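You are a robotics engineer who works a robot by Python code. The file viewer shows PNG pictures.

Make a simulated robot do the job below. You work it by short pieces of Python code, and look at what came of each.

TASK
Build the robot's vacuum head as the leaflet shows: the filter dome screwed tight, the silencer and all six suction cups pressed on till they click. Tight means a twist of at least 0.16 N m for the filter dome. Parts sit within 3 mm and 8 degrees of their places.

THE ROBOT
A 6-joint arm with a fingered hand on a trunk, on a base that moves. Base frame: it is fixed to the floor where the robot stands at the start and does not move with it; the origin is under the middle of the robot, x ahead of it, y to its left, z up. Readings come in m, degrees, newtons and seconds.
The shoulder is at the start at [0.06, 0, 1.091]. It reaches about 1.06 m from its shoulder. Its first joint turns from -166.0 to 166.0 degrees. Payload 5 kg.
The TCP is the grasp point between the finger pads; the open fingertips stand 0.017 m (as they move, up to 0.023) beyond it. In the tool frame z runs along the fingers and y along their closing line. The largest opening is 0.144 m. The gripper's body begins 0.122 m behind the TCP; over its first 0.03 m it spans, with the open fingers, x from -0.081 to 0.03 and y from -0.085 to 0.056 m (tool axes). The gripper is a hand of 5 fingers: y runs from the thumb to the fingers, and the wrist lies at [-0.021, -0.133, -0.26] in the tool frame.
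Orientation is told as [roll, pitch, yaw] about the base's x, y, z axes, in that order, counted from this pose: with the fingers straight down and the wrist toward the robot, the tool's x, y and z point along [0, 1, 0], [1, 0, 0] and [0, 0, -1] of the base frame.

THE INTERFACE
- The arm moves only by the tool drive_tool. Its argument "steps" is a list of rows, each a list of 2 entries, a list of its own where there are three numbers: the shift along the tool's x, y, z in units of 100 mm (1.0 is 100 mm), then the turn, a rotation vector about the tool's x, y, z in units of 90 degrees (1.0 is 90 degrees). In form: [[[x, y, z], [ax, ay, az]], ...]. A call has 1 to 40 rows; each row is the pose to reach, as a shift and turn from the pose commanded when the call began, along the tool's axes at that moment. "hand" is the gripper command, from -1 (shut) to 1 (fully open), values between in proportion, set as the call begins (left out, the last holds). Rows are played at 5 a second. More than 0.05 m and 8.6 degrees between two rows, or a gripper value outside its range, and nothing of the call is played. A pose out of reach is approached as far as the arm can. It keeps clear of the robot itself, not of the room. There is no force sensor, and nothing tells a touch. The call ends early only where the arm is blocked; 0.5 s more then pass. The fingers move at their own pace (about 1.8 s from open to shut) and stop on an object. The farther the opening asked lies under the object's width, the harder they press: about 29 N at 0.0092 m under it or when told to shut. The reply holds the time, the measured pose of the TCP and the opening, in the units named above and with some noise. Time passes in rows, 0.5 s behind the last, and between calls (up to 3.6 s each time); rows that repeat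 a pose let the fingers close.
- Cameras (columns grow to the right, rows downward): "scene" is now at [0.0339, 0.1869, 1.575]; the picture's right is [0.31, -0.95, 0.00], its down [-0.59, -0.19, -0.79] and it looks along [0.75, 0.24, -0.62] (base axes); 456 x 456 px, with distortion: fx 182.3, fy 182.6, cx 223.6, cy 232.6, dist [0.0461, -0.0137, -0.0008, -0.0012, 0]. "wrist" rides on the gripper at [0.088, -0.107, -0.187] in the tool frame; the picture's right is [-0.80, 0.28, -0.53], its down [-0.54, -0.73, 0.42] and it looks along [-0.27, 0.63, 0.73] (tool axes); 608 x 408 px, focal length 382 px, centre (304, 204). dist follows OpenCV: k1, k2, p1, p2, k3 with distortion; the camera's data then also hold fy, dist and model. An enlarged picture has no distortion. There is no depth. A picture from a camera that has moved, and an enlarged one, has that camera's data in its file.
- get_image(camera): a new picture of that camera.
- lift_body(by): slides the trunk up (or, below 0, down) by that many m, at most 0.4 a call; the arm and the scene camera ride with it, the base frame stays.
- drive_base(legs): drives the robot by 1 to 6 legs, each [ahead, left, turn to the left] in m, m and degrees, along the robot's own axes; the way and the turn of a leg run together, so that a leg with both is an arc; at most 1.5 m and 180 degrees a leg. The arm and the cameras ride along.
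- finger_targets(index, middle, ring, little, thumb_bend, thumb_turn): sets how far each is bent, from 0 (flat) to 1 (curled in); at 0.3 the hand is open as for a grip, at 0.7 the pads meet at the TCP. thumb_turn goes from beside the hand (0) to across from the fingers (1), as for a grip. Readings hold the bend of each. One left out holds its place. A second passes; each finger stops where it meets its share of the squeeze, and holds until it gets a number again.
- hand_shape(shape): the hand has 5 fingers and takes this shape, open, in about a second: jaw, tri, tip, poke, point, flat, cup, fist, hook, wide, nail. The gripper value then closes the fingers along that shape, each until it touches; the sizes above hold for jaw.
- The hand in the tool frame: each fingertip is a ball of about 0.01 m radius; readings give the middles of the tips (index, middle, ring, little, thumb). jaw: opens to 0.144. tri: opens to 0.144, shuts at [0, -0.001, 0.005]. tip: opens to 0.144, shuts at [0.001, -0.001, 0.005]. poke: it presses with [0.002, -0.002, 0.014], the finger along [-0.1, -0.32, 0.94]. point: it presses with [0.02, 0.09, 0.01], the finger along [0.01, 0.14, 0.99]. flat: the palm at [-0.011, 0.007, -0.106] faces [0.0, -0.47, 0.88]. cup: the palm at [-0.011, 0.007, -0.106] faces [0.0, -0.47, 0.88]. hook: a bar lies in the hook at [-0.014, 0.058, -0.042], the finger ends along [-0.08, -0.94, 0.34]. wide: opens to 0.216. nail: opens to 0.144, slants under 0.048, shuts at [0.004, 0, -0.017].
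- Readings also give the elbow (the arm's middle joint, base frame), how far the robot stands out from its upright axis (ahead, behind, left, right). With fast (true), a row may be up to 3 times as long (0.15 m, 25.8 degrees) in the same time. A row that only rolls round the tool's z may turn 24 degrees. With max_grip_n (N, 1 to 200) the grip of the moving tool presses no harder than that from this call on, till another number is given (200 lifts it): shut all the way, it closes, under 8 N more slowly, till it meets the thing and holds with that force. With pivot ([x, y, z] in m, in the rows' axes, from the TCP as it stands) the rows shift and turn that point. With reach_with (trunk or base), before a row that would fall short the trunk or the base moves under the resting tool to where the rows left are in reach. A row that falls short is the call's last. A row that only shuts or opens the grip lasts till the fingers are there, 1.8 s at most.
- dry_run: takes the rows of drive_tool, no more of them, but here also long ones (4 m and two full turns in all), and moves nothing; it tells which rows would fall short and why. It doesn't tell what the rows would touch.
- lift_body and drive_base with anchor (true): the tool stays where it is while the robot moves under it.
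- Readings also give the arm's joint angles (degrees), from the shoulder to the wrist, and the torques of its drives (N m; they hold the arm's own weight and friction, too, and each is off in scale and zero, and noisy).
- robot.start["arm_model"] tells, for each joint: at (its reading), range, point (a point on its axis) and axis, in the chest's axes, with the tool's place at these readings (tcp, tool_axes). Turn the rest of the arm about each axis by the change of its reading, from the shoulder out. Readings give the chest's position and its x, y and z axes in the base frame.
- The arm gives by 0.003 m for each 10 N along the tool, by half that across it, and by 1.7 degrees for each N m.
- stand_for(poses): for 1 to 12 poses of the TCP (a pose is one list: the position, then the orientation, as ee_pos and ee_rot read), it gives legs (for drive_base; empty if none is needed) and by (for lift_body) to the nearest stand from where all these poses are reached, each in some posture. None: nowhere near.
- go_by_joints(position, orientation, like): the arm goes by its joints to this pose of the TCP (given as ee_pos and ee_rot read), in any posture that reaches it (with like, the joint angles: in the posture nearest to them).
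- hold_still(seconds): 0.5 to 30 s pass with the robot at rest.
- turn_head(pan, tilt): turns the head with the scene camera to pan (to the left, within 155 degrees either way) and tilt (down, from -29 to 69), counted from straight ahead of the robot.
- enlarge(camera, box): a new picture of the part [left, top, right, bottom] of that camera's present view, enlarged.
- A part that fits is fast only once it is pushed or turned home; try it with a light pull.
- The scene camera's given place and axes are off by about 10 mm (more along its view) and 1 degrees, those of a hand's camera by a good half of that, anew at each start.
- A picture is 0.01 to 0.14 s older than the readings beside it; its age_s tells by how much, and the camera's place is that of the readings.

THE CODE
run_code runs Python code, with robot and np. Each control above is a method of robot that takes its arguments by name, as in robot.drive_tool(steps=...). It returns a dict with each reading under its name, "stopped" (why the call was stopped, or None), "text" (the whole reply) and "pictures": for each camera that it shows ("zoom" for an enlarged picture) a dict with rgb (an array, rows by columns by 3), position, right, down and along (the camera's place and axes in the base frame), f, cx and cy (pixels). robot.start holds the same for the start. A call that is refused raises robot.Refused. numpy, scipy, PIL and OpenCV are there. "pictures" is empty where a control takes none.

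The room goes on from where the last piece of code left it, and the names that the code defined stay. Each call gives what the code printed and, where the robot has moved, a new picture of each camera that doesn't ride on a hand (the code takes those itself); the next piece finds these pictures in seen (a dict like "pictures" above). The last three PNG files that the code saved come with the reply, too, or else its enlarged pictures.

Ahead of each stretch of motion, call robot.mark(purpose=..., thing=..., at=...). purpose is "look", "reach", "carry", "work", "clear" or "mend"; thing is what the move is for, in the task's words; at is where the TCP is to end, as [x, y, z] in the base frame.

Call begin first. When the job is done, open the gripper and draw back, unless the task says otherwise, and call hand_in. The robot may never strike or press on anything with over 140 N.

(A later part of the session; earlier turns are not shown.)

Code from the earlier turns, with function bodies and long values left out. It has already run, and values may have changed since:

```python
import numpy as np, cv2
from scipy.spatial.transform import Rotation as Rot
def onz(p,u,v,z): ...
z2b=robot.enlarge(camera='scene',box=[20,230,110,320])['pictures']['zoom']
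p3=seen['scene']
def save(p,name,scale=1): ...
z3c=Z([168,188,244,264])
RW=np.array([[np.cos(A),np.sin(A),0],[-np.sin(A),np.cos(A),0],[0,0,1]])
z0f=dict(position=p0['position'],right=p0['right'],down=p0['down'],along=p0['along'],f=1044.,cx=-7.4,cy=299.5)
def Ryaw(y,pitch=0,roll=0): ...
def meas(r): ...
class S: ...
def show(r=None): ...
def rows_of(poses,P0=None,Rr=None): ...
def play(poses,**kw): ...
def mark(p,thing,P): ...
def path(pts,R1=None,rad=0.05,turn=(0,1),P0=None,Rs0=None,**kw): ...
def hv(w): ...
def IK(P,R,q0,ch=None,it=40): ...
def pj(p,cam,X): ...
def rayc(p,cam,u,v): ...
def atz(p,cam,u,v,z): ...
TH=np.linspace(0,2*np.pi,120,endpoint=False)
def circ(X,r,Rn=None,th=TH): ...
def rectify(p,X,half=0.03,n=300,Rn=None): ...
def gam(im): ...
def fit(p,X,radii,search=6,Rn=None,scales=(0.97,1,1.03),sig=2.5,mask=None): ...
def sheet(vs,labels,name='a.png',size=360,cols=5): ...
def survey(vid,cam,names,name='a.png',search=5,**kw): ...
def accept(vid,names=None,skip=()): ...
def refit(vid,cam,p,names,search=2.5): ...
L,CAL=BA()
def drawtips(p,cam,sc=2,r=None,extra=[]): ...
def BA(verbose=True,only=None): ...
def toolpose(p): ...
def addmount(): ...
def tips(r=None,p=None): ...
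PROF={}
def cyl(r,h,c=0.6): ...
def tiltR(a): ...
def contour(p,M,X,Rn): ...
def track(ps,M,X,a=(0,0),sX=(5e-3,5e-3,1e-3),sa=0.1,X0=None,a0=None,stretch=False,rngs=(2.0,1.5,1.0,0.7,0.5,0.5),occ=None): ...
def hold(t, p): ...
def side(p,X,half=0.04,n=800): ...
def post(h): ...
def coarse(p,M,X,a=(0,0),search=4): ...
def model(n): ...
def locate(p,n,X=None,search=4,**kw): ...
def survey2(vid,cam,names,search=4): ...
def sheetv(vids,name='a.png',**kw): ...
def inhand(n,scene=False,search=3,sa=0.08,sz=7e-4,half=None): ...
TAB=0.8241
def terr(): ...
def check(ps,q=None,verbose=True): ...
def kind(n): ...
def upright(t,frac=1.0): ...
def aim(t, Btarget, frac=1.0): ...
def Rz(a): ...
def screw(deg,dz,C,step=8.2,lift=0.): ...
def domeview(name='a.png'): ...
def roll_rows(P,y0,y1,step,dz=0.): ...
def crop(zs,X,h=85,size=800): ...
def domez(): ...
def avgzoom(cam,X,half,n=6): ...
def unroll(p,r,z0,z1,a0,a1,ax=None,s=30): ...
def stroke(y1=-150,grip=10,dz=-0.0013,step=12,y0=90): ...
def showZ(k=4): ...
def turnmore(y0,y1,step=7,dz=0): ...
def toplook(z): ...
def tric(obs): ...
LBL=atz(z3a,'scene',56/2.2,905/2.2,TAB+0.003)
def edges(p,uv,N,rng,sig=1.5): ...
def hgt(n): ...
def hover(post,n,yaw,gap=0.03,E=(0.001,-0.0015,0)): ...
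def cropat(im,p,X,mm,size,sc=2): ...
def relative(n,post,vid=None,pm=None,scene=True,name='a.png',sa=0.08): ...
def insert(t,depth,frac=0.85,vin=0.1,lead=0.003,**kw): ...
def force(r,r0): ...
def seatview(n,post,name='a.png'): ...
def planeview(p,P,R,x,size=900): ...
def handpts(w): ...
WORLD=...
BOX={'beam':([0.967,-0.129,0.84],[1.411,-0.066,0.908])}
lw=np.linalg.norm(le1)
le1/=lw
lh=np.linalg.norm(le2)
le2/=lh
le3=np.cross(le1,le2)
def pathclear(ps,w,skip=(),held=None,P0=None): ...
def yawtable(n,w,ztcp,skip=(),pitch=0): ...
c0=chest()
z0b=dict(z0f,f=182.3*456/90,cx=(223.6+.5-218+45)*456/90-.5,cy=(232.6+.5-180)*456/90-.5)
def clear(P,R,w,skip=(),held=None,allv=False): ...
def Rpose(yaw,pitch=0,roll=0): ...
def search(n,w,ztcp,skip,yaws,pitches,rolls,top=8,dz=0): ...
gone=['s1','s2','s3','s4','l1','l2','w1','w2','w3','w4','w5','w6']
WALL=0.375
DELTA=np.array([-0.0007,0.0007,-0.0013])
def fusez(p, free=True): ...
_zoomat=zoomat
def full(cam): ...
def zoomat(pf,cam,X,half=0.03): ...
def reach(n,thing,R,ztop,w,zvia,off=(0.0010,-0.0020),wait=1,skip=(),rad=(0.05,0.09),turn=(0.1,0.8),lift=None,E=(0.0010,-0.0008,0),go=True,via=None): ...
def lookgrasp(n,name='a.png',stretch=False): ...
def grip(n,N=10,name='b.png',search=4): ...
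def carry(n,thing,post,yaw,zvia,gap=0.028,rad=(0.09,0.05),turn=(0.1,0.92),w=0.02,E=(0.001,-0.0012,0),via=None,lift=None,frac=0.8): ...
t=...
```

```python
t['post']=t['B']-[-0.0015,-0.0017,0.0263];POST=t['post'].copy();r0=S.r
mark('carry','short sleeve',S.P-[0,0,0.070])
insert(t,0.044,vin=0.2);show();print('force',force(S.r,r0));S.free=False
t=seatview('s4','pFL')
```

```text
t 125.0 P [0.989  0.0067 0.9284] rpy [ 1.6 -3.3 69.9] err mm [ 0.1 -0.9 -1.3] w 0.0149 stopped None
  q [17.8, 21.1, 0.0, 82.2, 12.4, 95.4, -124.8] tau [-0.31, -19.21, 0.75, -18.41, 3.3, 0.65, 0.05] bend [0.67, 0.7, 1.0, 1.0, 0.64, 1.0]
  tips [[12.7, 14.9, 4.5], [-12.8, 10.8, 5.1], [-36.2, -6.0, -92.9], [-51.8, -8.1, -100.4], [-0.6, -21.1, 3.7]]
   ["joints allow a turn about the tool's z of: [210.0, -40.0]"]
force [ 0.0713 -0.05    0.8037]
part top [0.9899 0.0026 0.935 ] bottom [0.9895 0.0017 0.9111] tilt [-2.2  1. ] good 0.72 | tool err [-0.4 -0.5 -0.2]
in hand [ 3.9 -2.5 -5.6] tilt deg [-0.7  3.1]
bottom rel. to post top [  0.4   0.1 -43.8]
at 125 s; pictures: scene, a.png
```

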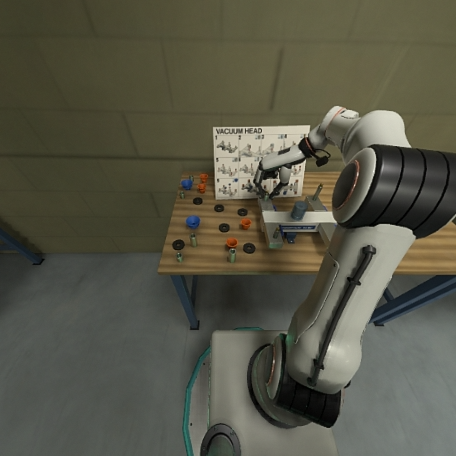

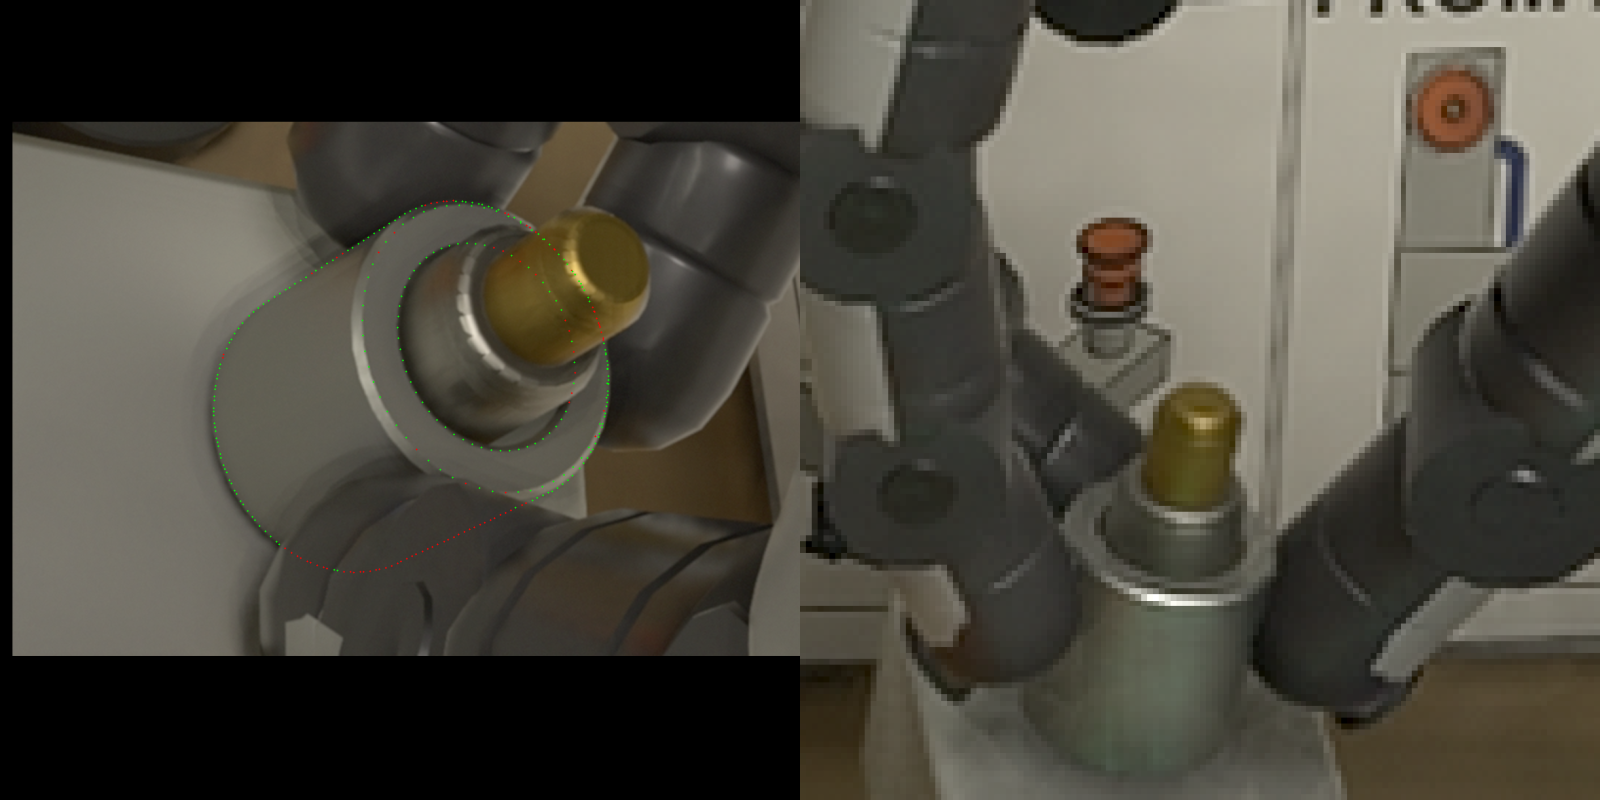

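```python
def mounted(post,r,ztop): WORLD[post+'_%d'%int(ztop*1000)]=(L[post][:2].copy(),r,0.908,ztop);return post+'_%d'%int(ztop*1000)
k=mounted('pFL',0.0125,0.932)
reach('s3','short sleeve',Ryaw(85),TAB+0.0195,0.046,0.975,lift=1.0,skip=(k,'pFL'),E=(0,-0.0015,0),off=(0.0012,-0.002))
f=lookgrasp('s3')
def grip(n,N=10,name='b.png',search=4):
    c=S.corr if np.linalg.norm(S.corr)>0.0015 else np.zeros(3)
    S.hX=S.hX-S.R.T@c
    play([(S.P+c,S.R)]*(1 if not c.any() else 2),hand=-1,max_grip_n=N);show();WORLD.pop(n,None)
    t=inhand(n,search=search,sz=4e-4);save(t['vis'][0],name);return t
if f['good']>0.6 and np.linalg.norm(S.corr)<0.005: t=grip('s3',8)
```

```text
rows 16 ik err 0.0000 min sv 0.073 max step [6. 5. 0. 7. 4. 7. 5.] end [ -26.   -5.    0.  125.   29.   56. -101.] min j6 56 max j4 125
least clearance 15 mm to w5
t 130.1 P [ 0.6585 -0.2315  0.843 ] rpy [ 0.2 -0.1 84.8] err mm [-1.1 -2.5 -0.6] w 0.0475 stopped None
  q [-26.0, -5.0, 0.0, 125.5, 29.6, 55.7, -100.9] tau [-0.44, -11.54, 0.74, -18.34, 2.26, 0.03, 0.03] bend [0.57, 0.57, 0.95, 0.96, 0.57, 1.0]
  tips [[12.1, 33.0, 6.4], [-13.8, 33.3, 4.9], [-34.5, -10.1, -78.3], [-50.8, -12.2, -87.6], [0.5, -35.6, 3.9]]
   ["joints allow a turn about the tool's z of: [30.0, -70.0]"]
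s3 seen off by [-3.   0.6] good 0.97 st [0. 0.] in tool [ 0.8 -2.4 -4.4] corr [0.5 0.4 0. ] tool err [-3.5 -1.3  0.2]
t 131.8 P [ 0.6585 -0.2314  0.8431] rpy [ 0.2 -0.1 84.8] err mm [-1.  -2.4 -0.5] w 0.0173 stopped None
  q [-26.0, -5.0, 0.0, 125.5, 29.6, 55.7, -100.9] tau [-0.4, -10.94, 0.66, -18.15, 2.4, 0.04, 0.09] bend [0.67, 0.66, 0.95, 0.96, 0.65, 1.0]
  tips [[11.7, 15.9, 6.6], [-11.8, 18.3, 5.7], [-34.9, -9.1, -79.3], [-51.1, -11.2, -88.3], [-0.5, -21.5, 4.0]]
   ["joints allow a turn about the tool's z of: [30.0, -70.0]"]
part top [ 0.6559 -0.2295  0.8483] bottom [ 0.6565 -0.2294  0.8243] tilt [ 0.2 -1.3] good 0.79 | tool err [-3.5 -1.2  0.2]
in hand [-0.6  0.2 -4.5] tilt deg [0.4 1.4]
at 132 s; pictures: scene, a.png, b.png
```

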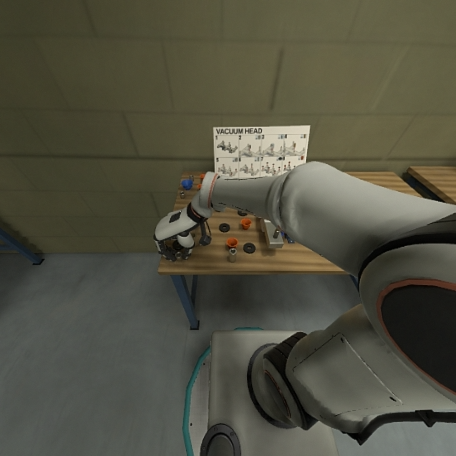

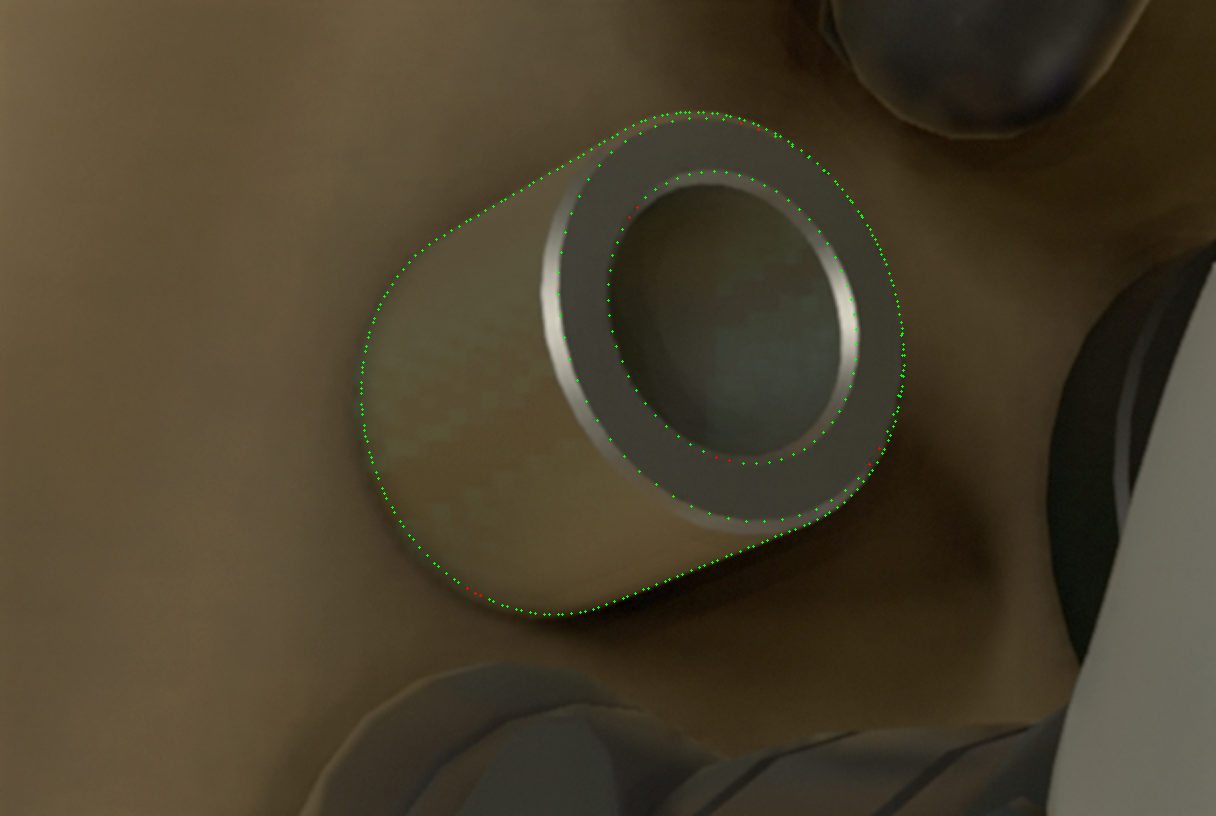

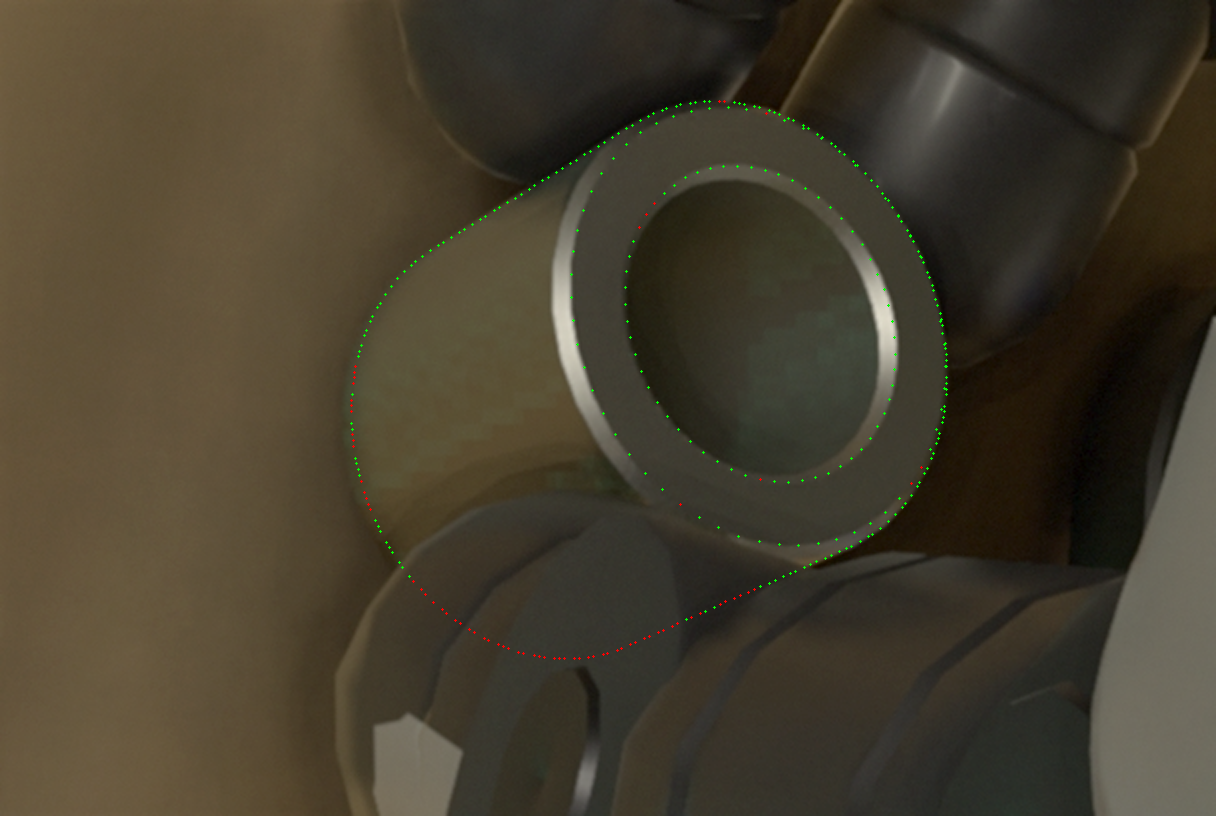

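```python
def fusez(p,free=True):
    P,R=toolpose(p);Pr,Rr=meas(S.r);Pr=Pr+Rr@DELTA
    z=np.average([P[2],Pr[2],S.P[2]+0.0002],weights=[1,1,2]) if free else np.mean([P[2],Pr[2]])
    return z-P[2]
if carry('s3','short sleeve','pNL',60,1.012,gap=0.03,rad=(0.11,0.025),E=(0,-0.0015,0)): t=relative('s3','pNL')
```

```text
rows 13 ik err 0.0000 min sv 0.075 max step [8. 3. 0. 3. 4. 6. 6.] end [  26.  -16.    0.  113.    8.   99. -122.] min j6 56 max j4 126
least clearance 14 mm to w5
t 135.1 P [ 0.9908 -0.1968  1.0025] rpy [ 0.4 -1.2 59.8] err mm [ 1.6  0.  -0. ] w 0.0157 stopped None
  q [26.8, -15.7, 0.0, 112.9, 8.0, 99.3, -122.1] tau [-0.82, -8.4, 1.18, -18.4, 3.0, 0.58, 0.09] bend [0.67, 0.66, 1.0, 1.0, 0.65, 1.0]
  tips [[12.1, 15.3, 4.8], [-12.6, 17.9, 6.1], [-35.2, -6.5, -93.1], [-51.3, -8.3, -100.7], [-0.7, -20.1, 4.0]]
   ["joints allow a turn about the tool's z of: [30.0, -40.0]"]
part top [ 0.9904 -0.1935  1.0077] bottom [ 0.9906 -0.1941  0.9837] tilt [-1.4 -0.5] good 0.71 | tool err [0.8 1.7 0.5]
in hand [-1.6  0.6 -4.7] tilt deg [-0.5  2.3]
scene rel [ 0.9  1.8 30.7]
wrist rel [ 0.6  1.9 30.7] post seen off by [0.5 1.8] good 0.79 => rel [ 0.7  1.7 31. ]
at 135 s; pictures: scene, a.png
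```

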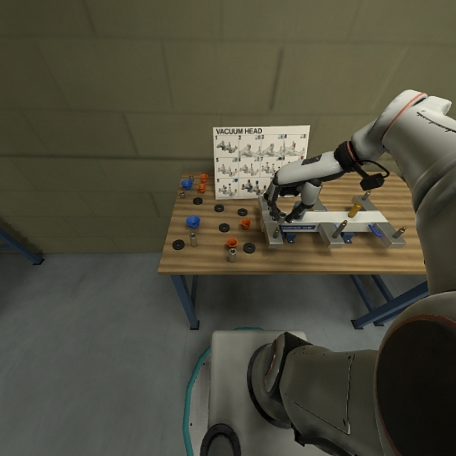

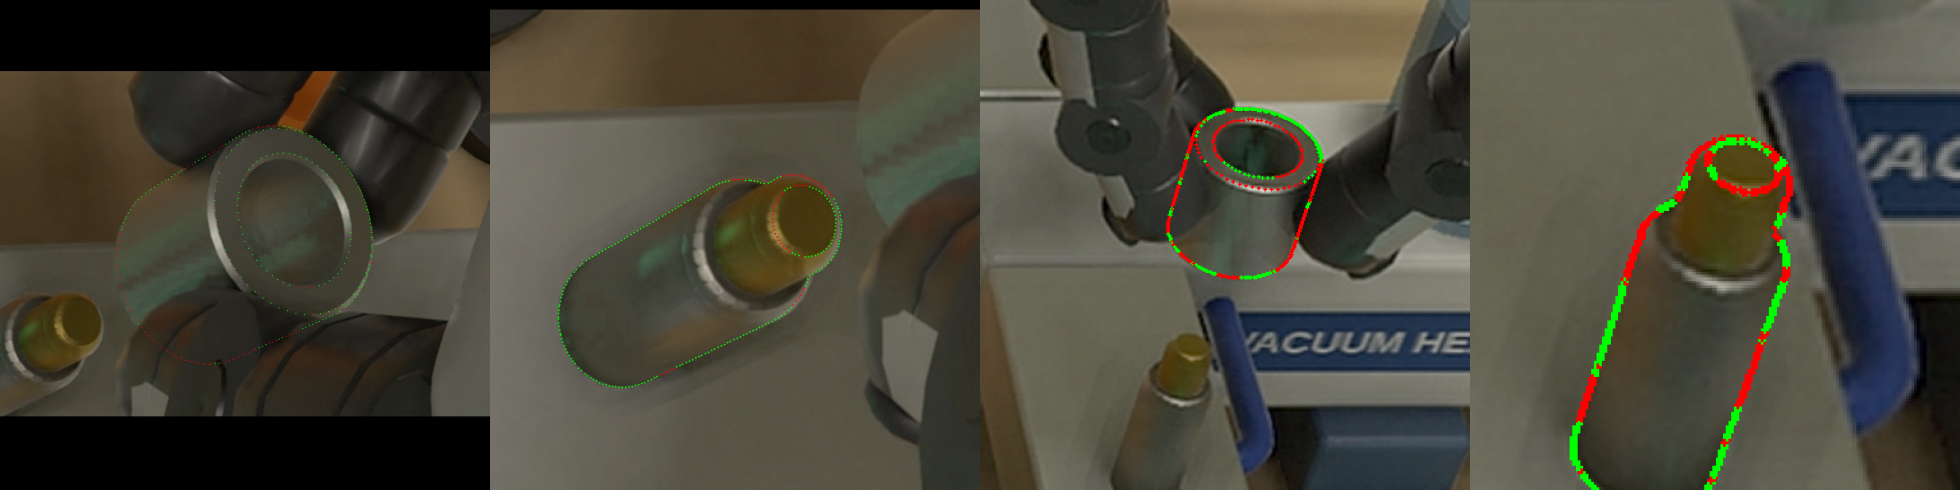

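```python
def put(t,n,thing,post,depth,vin=0.2,frac=0.85):
    global POST,r0
    POST=t['post'].copy();r0=S.r
    mark('carry',thing,S.P-[0,0,t['rel'][2]+depth])
    insert(t,depth,frac=frac,vin=vin);show();F=force(S.r,r0);print('force',F);S.free=False
    t=seatview(n,post);t['F']=F;return t
t=put(t,'s3','short sleeve','pNL',0.0445)
```

```text
t 137.3 P [ 0.9891 -0.1996  0.927 ] rpy [-0.5 -2.1 60. ] err mm [ 0.5 -0.6  0. ] w 0.0146 stopped None
  q [27.5, -15.2, 0.0, 123.3, 15.2, 88.1, -125.9] tau [-0.74, -7.89, 0.94, -18.34, 2.7, 0.76, 0.14] bend [0.67, 0.66, 1.0, 1.0, 0.65, 1.0]
  tips [[12.0, 14.7, 6.5], [-13.6, 17.5, 5.0], [-35.2, -6.5, -93.1], [-51.3, -8.3, -100.7], [-0.7, -20.1, 4.0]]
   ["joints allow a turn about the tool's z of: [30.0, -40.0]"]
force [ 0.1552 -1.4713 -0.0829]
part top [ 0.9882 -0.1984  0.9327] bottom [ 0.9887 -0.199   0.9087] tilt [-1.5 -1.2] good 0.68 | tool err [-1.1 -0.8  0.9]
in hand [-1.6  0.3 -4.8] tilt deg [-1.2  4. ]
bottom rel. to post top [ -1.2  -3.2 -44. ]
at 137 s; pictures: scene, a.png
```

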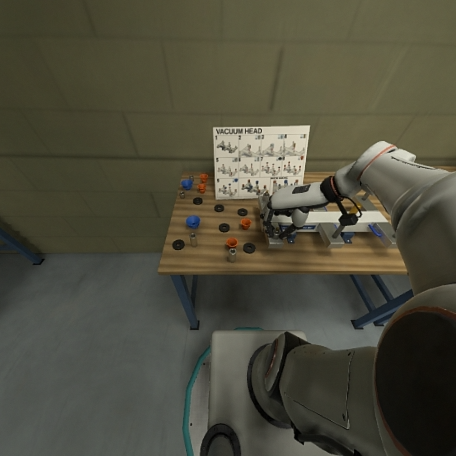

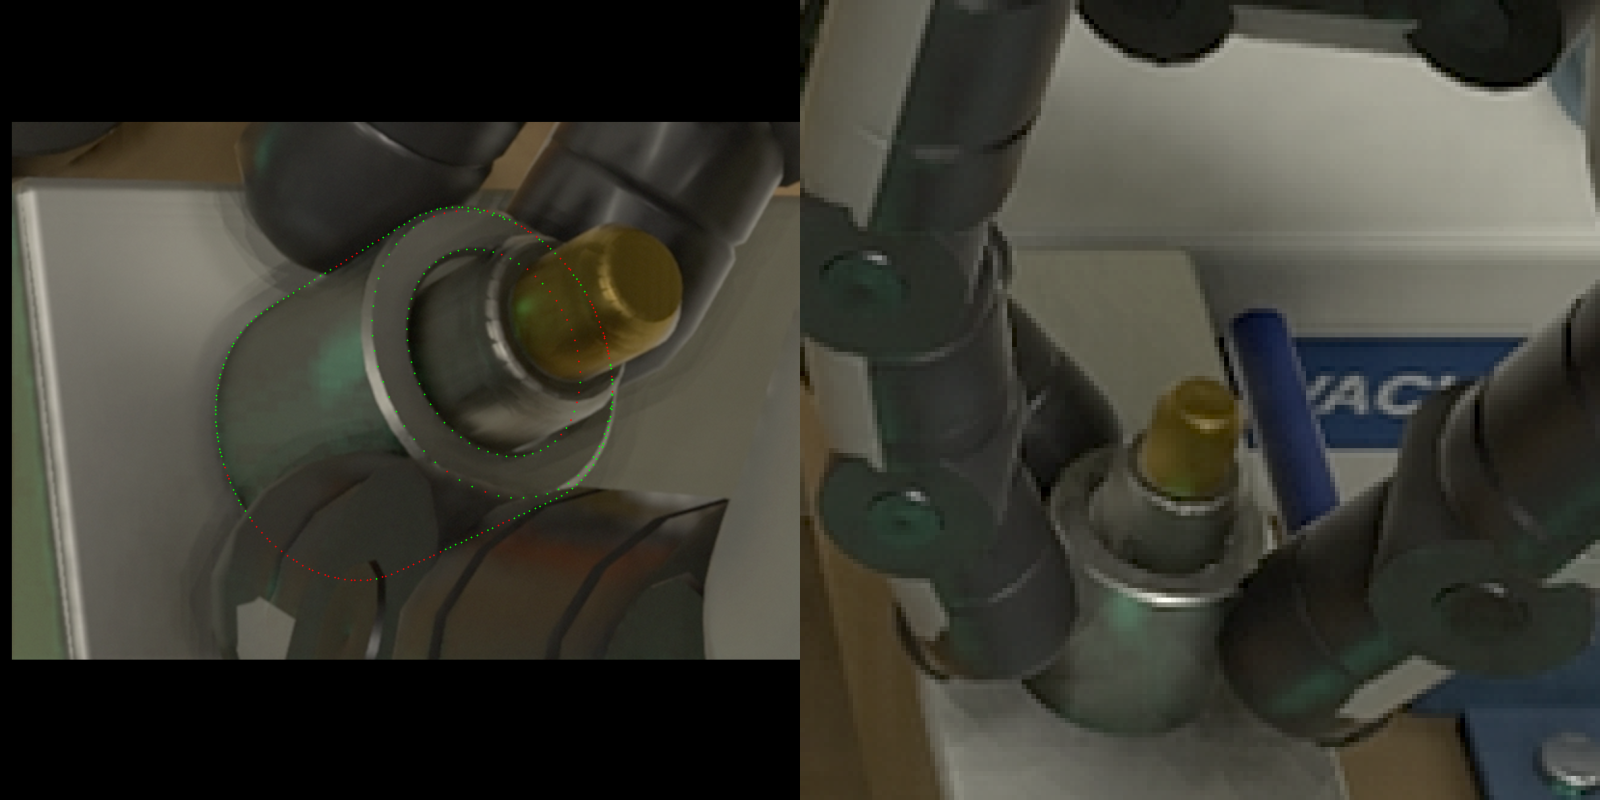

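```python
k=mounted('pNL',0.0125,0.932)
reach('s2','short sleeve',Ryaw(58),TAB+0.0195,0.046,0.965,lift=0.995,skip=(k,'pNL'),E=(0,-0.001,0),off=(0.0008,-0.0015))
f=lookgrasp('s2')
if f['good']>0.6 and np.linalg.norm(S.corr)<0.005: t=grip('s2',8)
```

```text
rows 18 ik err 0.0000 min sv 0.051 max step [ 7.  7.  0. 10.  3.  5.  8.] end [-19.  42.   0.  61.  14.  59. -68.] min j6 59 max j4 123
least clearance 16 mm to w1
t 143.0 P [0.6206 0.1249 0.8425] rpy [ 0.1 -0.2 58.1] err mm [ 0.3 -1.  -1.1] w 0.0447 stopped None
  q [-18.7, 41.1, 0.0, 62.4, 14.3, 58.6, -69.0] tau [-0.57, -25.76, 0.41, -20.86, 1.97, -0.88, 0.08] bend [0.57, 0.57, 0.95, 0.96, 0.58, 1.0]
  tips [[11.2, 33.6, 6.1], [-13.0, 33.2, 5.8], [-34.3, -9.5, -79.3], [-51.9, -11.7, -87.9], [0.0, -34.3, 4.5]]
   ["joints allow a turn about the tool's z of: [110.0, -30.0]"]
s2 seen off by [-0.7  2.1] good 0.87 st [ 0. -0.] in tool [ 0.5 -0.4 -4.3] corr [-0.7  0.9  0. ] tool err [-0.   0.2  0.2]
t 144.5 P [0.6207 0.125  0.8427] rpy [ 0.1 -0.2 58.1] err mm [ 0.5 -0.9 -0.9] w 0.0119 stopped None
  q [-18.7, 41.1, 0.0, 62.4, 14.3, 58.7, -69.0] tau [-0.59, -25.34, 1.02, -20.2, 1.86, -0.77, 0.1] bend [0.66, 0.67, 0.96, 0.96, 0.66, 1.0]
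  tips [[13.0, 17.6, 7.1], [-10.7, 15.8, 6.9], [-35.7, -9.5, -79.9], [-51.4, -11.0, -87.8], [-1.5, -21.7, 4.9]]
   ["joints allow a turn about the tool's z of: [110.0, -30.0]"]
part top [0.6211 0.1249 0.8484] bottom [0.6216 0.1247 0.8244] tilt [-0.5 -1. ] good 0.75 | tool err [0.1 0.2 0.3]
in hand [ 0.6 -1.3 -4.4] tilt deg [0.2 1.2]
at 145 s; pictures: scene, a.png, b.png
```

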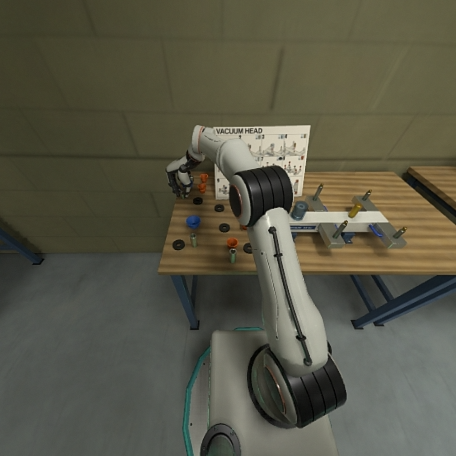

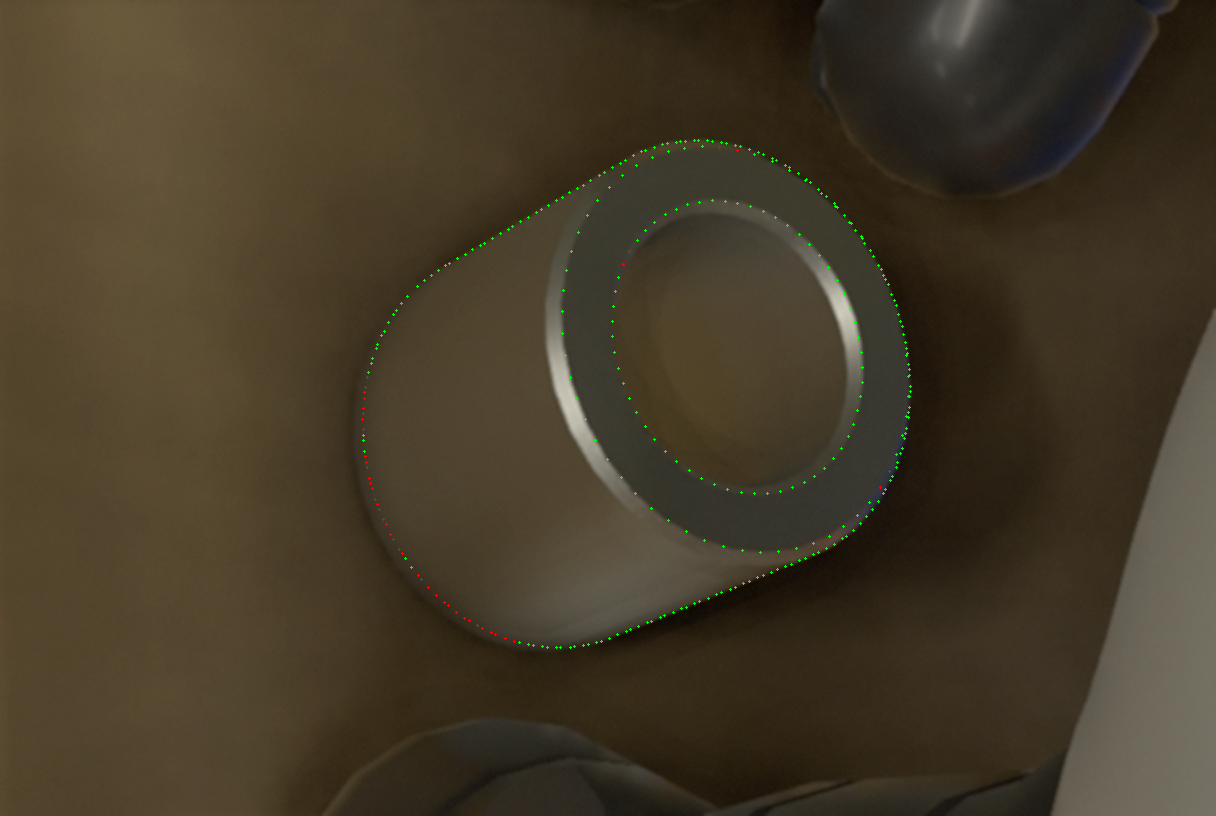

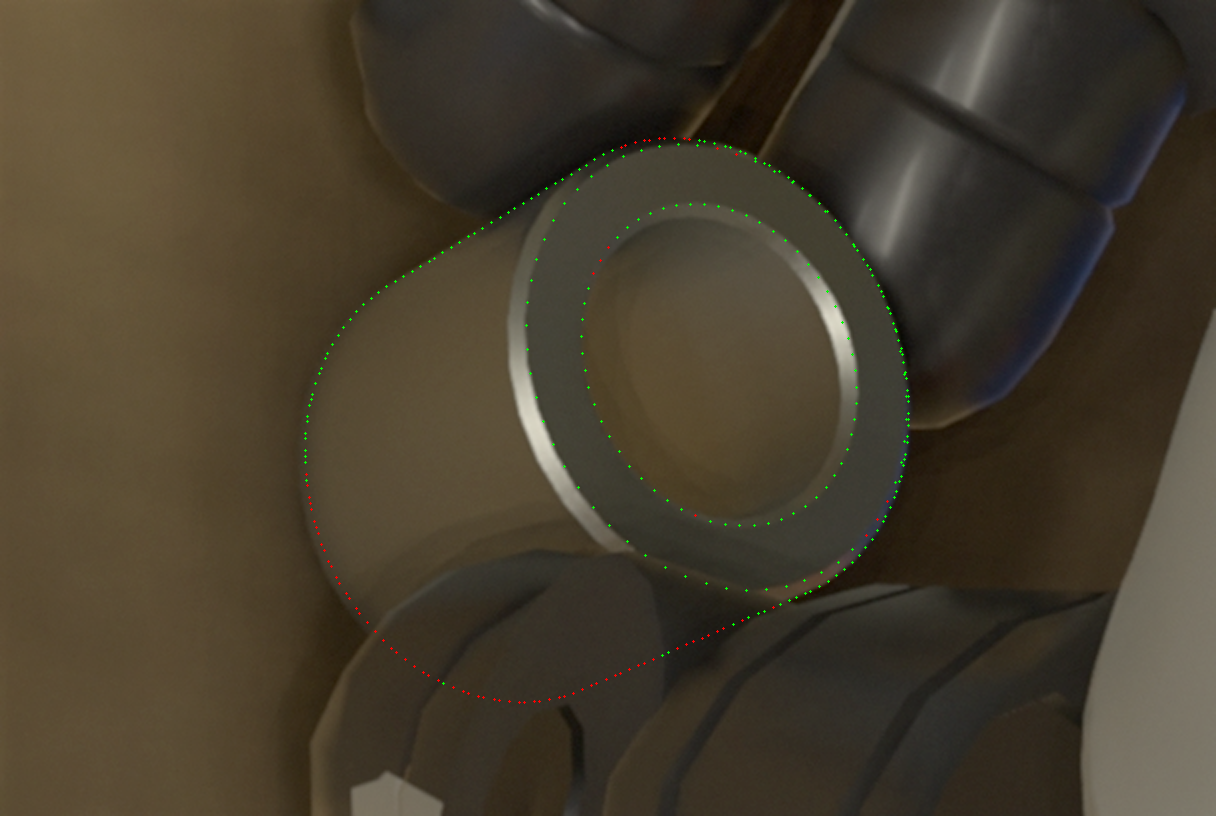

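```python
PROF['s']=dict(prof=[(11.9,0),(12.5,-.7),(12.5,-24.1),(11.9,-24.8)],top=[8.6,11.9])
PROF['l']=dict(prof=[(11.9,0),(12.5,-.7),(12.5,-54.1),(11.9,-54.8)],top=[8.6,11.9])
if carry('s2','short sleeve','pNR',15,1.035,gap=0.03,rad=(0.15,0.06),E=(0.0005,-0.0015,0),turn=(0.1,0.9)): t=relative('s2','pNR')
```

```text
rows 25 ik err 0.0000 min sv 0.047 max step [5. 6. 0. 7. 3. 5. 4.] end [  64.   15.    0.   79.    9.   95. -112.] min j6 59 max j4 95
least clearance 16 mm to b1
t 150.7 P [ 1.3893 -0.1948  1.0029] rpy [ 0.1 -0.7 15.1] err mm [ 0.8 -2.4 -0.4] w 0.0136 stopped None
  q [63.3, 14.7, 0.0, 79.5, 8.7, 95.3, -112.0] tau [-1.3, -18.13, 1.02, -18.99, 2.89, 0.44, 0.18] bend [0.67, 0.67, 1.0, 1.0, 0.65, 1.0]
  tips [[12.0, 14.4, 6.5], [-12.3, 16.1, 4.6], [-36.0, -6.4, -93.4], [-52.5, -7.9, -100.3], [-0.9, -19.9, 3.5]]
   ["joints allow a turn about the tool's z of: [180.0, -40.0]"]
part top [ 1.3909 -0.1925  1.0089] bottom [ 1.3918 -0.1933  0.9841] tilt [-2.  -2.1] good 0.83 | tool err [ 1.2 -1.1  0.8]
in hand [-1.5  0.8 -4.9] tilt deg [1.6 3.3]
scene rel [ 0.9  1.1 31.2]
wrist rel [ 2.1  2.9 31.2] post seen off by [ 0.9 -0.6] good 0.79 => rel [ 2.3  2.8 30.8]
at 151 s; pictures: scene, a.png
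```

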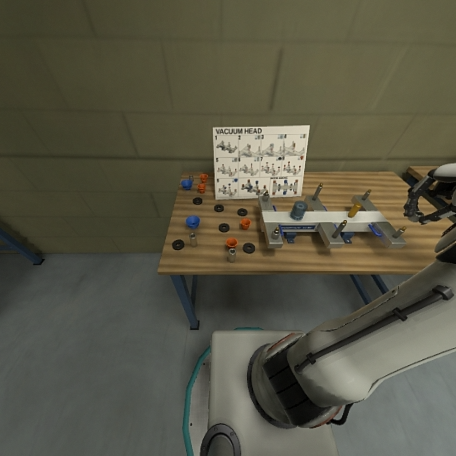

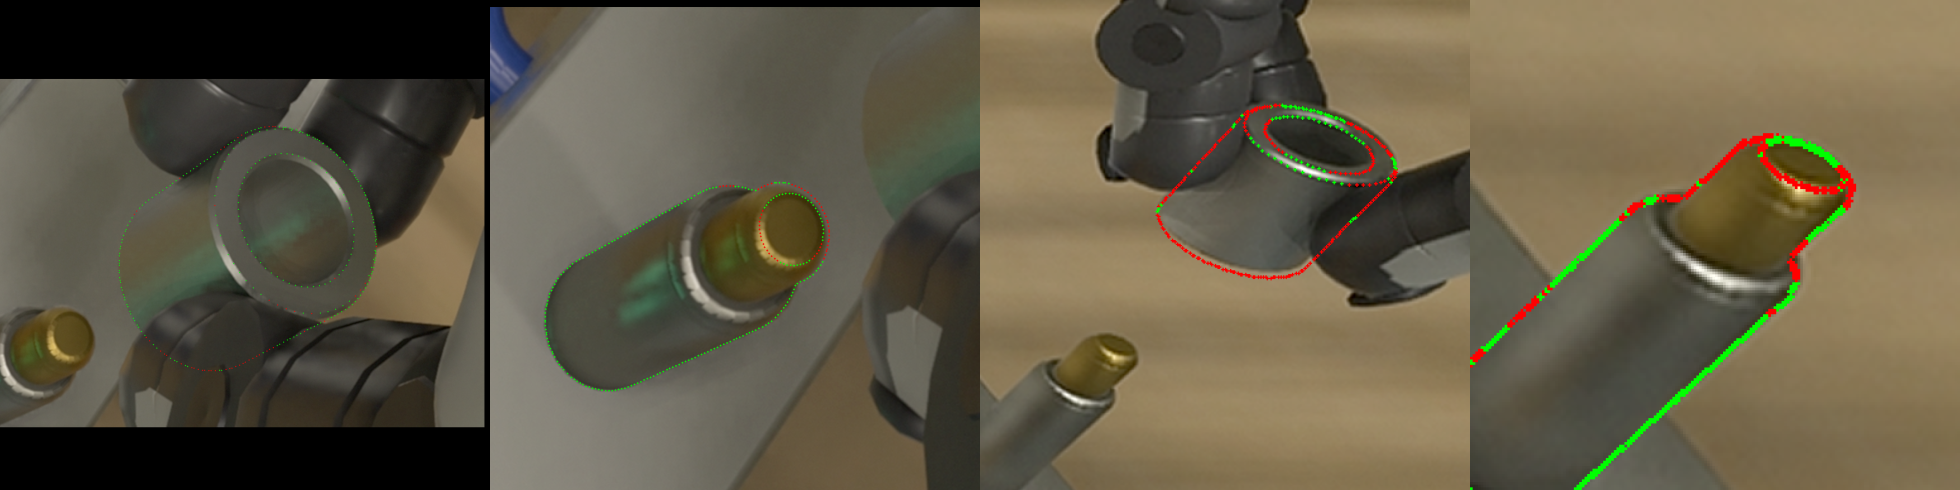

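```python
t=put(t,'s2','short sleeve','pNR',0.0445,frac=0.7)
PROF['s']=dict(prof=[(11.9,0),(12.5,-.7),(12.5,-23.7),(11.9,-24.4)],top=[8.6,11.9])
PROF['l']=dict(prof=[(11.9,0),(12.5,-.7),(12.5,-53.7),(11.9,-54.4)],top=[8.6,11.9])
```

```text
t 152.9 P [ 1.3872 -0.1971  0.9273] rpy [ 1.5 -2.8 15. ] err mm [ 0.6 -1.3 -0.7] w 0.0121 stopped None
  q [64.5, 15.9, 0.0, 89.3, 16.1, 86.6, -116.3] tau [-1.52, -17.19, 0.84, -18.43, 3.39, 0.83, 0.13] bend [0.67, 0.67, 1.0, 1.0, 0.66, 1.0]
  tips [[12.0, 14.4, 6.5], [-12.7, 15.8, 5.3], [-36.0, -6.4, -93.4], [-52.5, -7.9, -100.3], [-0.9, -19.9, 3.5]]
   ["joints allow a turn about the tool's z of: [200.0, -50.0]"]
force [-1.1792  1.042  -0.5021]
part top [ 1.3898 -0.1957  0.9333] bottom [ 1.3898 -0.1959  0.9085] tilt [-0.4  0. ] good 0.63 | tool err [ 1.3 -0.6  0.6]
in hand [-1.8  0.4 -4.8] tilt deg [1.4 3.2]
bottom rel. to post top [  0.3   0.2 -44.8]
at 153 s; pictures: scene, a.png
```

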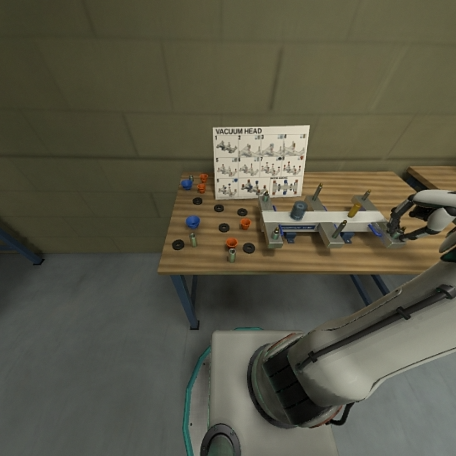

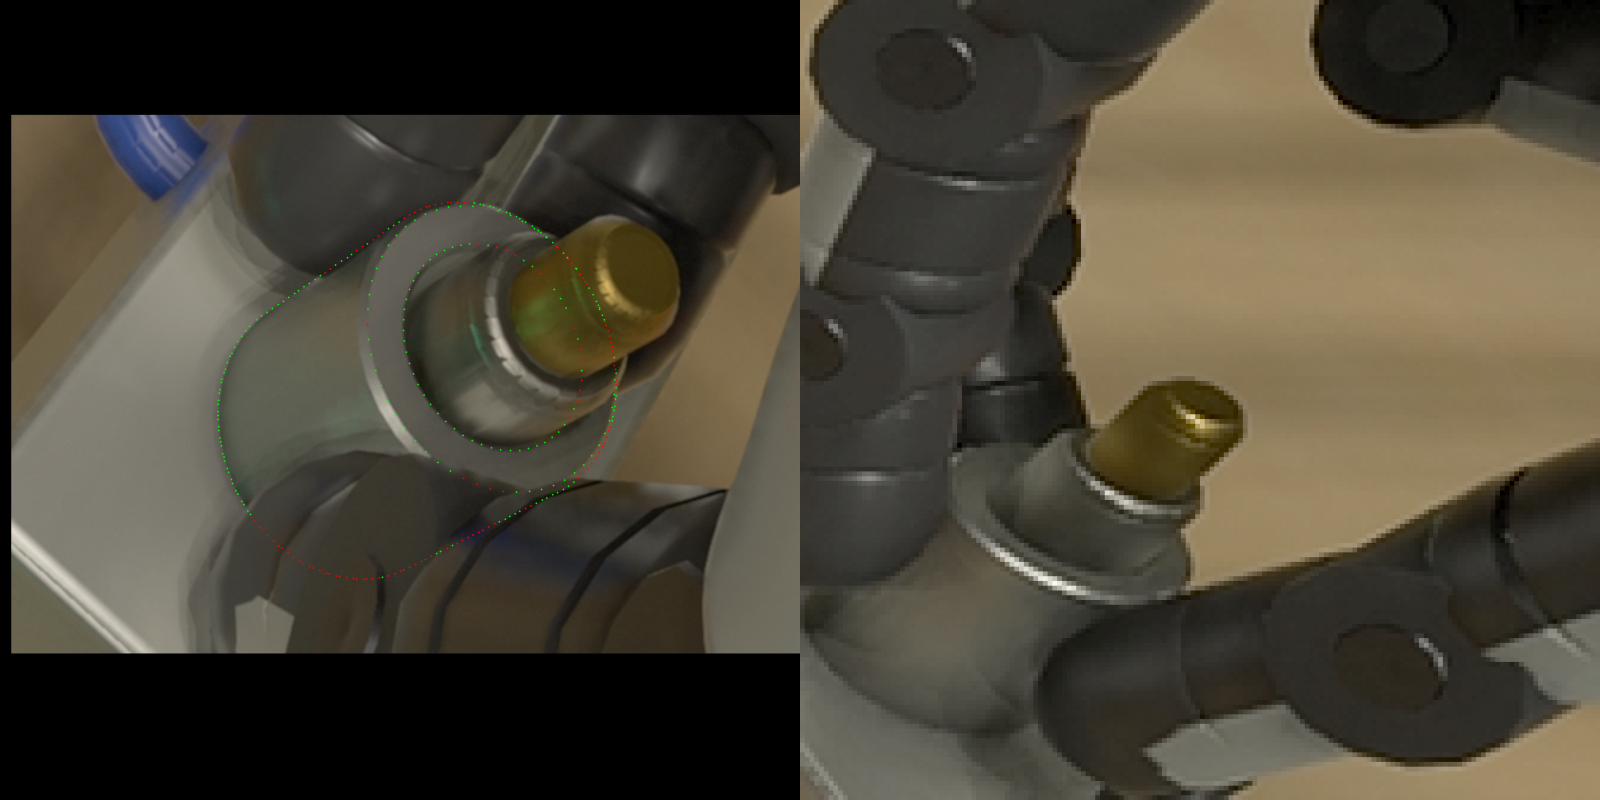

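```python
k=mounted('pNR',0.0125,0.932)
args=dict(lift=1.025,skip=(k,'pNR'),E=(0,-0.0005,0),off=(0.0008,-0.0015),via=[np.array([1.05,-0.10,1.025]),np.array([0.67,0.03,0.97])],rad=(0.06,0.035),turn=(0.15,0.72))
Rs1=Rpose(40,6,8)
reach('s1','short sleeve',Rs1,TAB+0.0215,0.044,0.895,go=False,**args)
G=np.r_[L['s1'][:2],TAB+0.0215]
for h in (0,0.01,0.02,0.03,0.05): print(h,clear(G+[0,0,h],Rs1,0.044,('s1',),allv=True))
pts=[np.r_[S.P[:2],1.025]]+args['via']+[np.r_[G[:2],0.895],G]
ps=path(pts,Rs1,rad=[0.06,0.08,0.08,0.035],turn=(0.15,0.72));print(robot.dry_run(steps=rows_of(ps))['text'])
```

```text
rows 28 ik err 0.0000 min sv 0.024 max step [ 7. 11.  0. 16.  3.  6.  6.] end [-18.  59.   0.  33.  -1.  53. -45.] min j6 41 max j4 111
least clearance 13 mm to o1
NOT MOVED
0 {'b1': 13, 'o1': 14, 'leaflet': 21, 'o2': 30}
0.01 {'o1': 14, 'b1': 15, 'leaflet': 22, 'o2': 34}
0.02 {'o1': 15, 'b1': 17, 'leaflet': 24, 'wall': 36}
0.03 {'o1': 17, 'b1': 20, 'leaflet': 26, 'wall': 36}
0.05 {'o1': 28, 'b1': 30, 'leaflet': 30, 'wall': 36}
every row is in reach
fingertips at the last pose, as now bent (base frame): [[0.509, 0.462, 0.838], [0.52, 0.484, 0.843], [0.552, 0.476, 0.94], [0.562, 0.488, 0.949], [0.545, 0.456, 0.839]]
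at 153 s; pictures: scene
```

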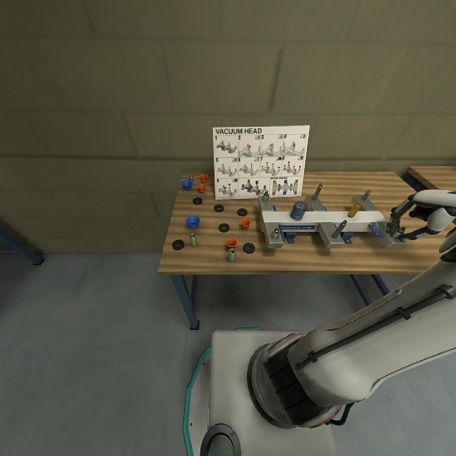

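```python
S.off=np.array([0.0008,-0.0015,0]);G=np.r_[L['s1'][:2],TAB+0.0215]-Rs1@(S.off+[0,0,0.005])*[1,1,0]+[0,0.0005,0]
H=np.r_[G[:2],0.885]
ps=[(S.P,S.R)]+path([np.r_[S.P[:2],1.025]]+args['via']+[H+[0.003,-0.03,0.02],H],Rs1,rad=[0.06,0.08,0.08,0.03],turn=(0.15,0.75),acc=0.2)
assert check(ps);assert pathclear(ps[2:],0.044,('s1',k,'pNR'),P0=ps[1])>0.008
mark('reach','short sleeve',G)
play(ps,hand=hv(0.044));S.free=True;show()
f=lookgrasp('s1');save(gam(full('wrist')['rgb']),'b.png',2)
```

```text
rows 29 ik err 0.0000 min sv 0.018 max step [ 7.  8.  0. 11.  3.  5.  6.] end [-18.  61.   0.  24.  -5.  61. -46.] min j6 41 max j4 111
least clearance 19 mm to armR
t 160.4 P [0.6495 0.2667 0.8834] rpy [-7.9 -5.8 40.6] err mm [-0.1 -0.2 -1.6] w 0.0422 stopped None
  q [-17.4, 59.9, 0.0, 26.2, -4.0, 60.7, -45.7] tau [-0.08, -29.13, 0.28, -21.08, 0.85, -1.81, 0.16] bend [0.57, 0.58, 0.95, 0.96, 0.59, 1.0]
  tips [[12.1, 31.9, 5.6], [-12.4, 32.0, 5.7], [-34.6, -10.0, -78.9], [-51.1, -10.9, -88.3], [-1.4, -34.2, 5.2]]
   ["joints allow a turn about the tool's z of: [60.0, 0.0]"]
s1 seen off by [-0.9  0.6] good 0.97 st [ 0. -0.] in tool [ 4.5 -4.9 35.8] corr [0.6 0.2 0. ] tool err [-1.5 -0.2 -0.1]
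at 160 s; pictures: scene, a.png, b.png
```

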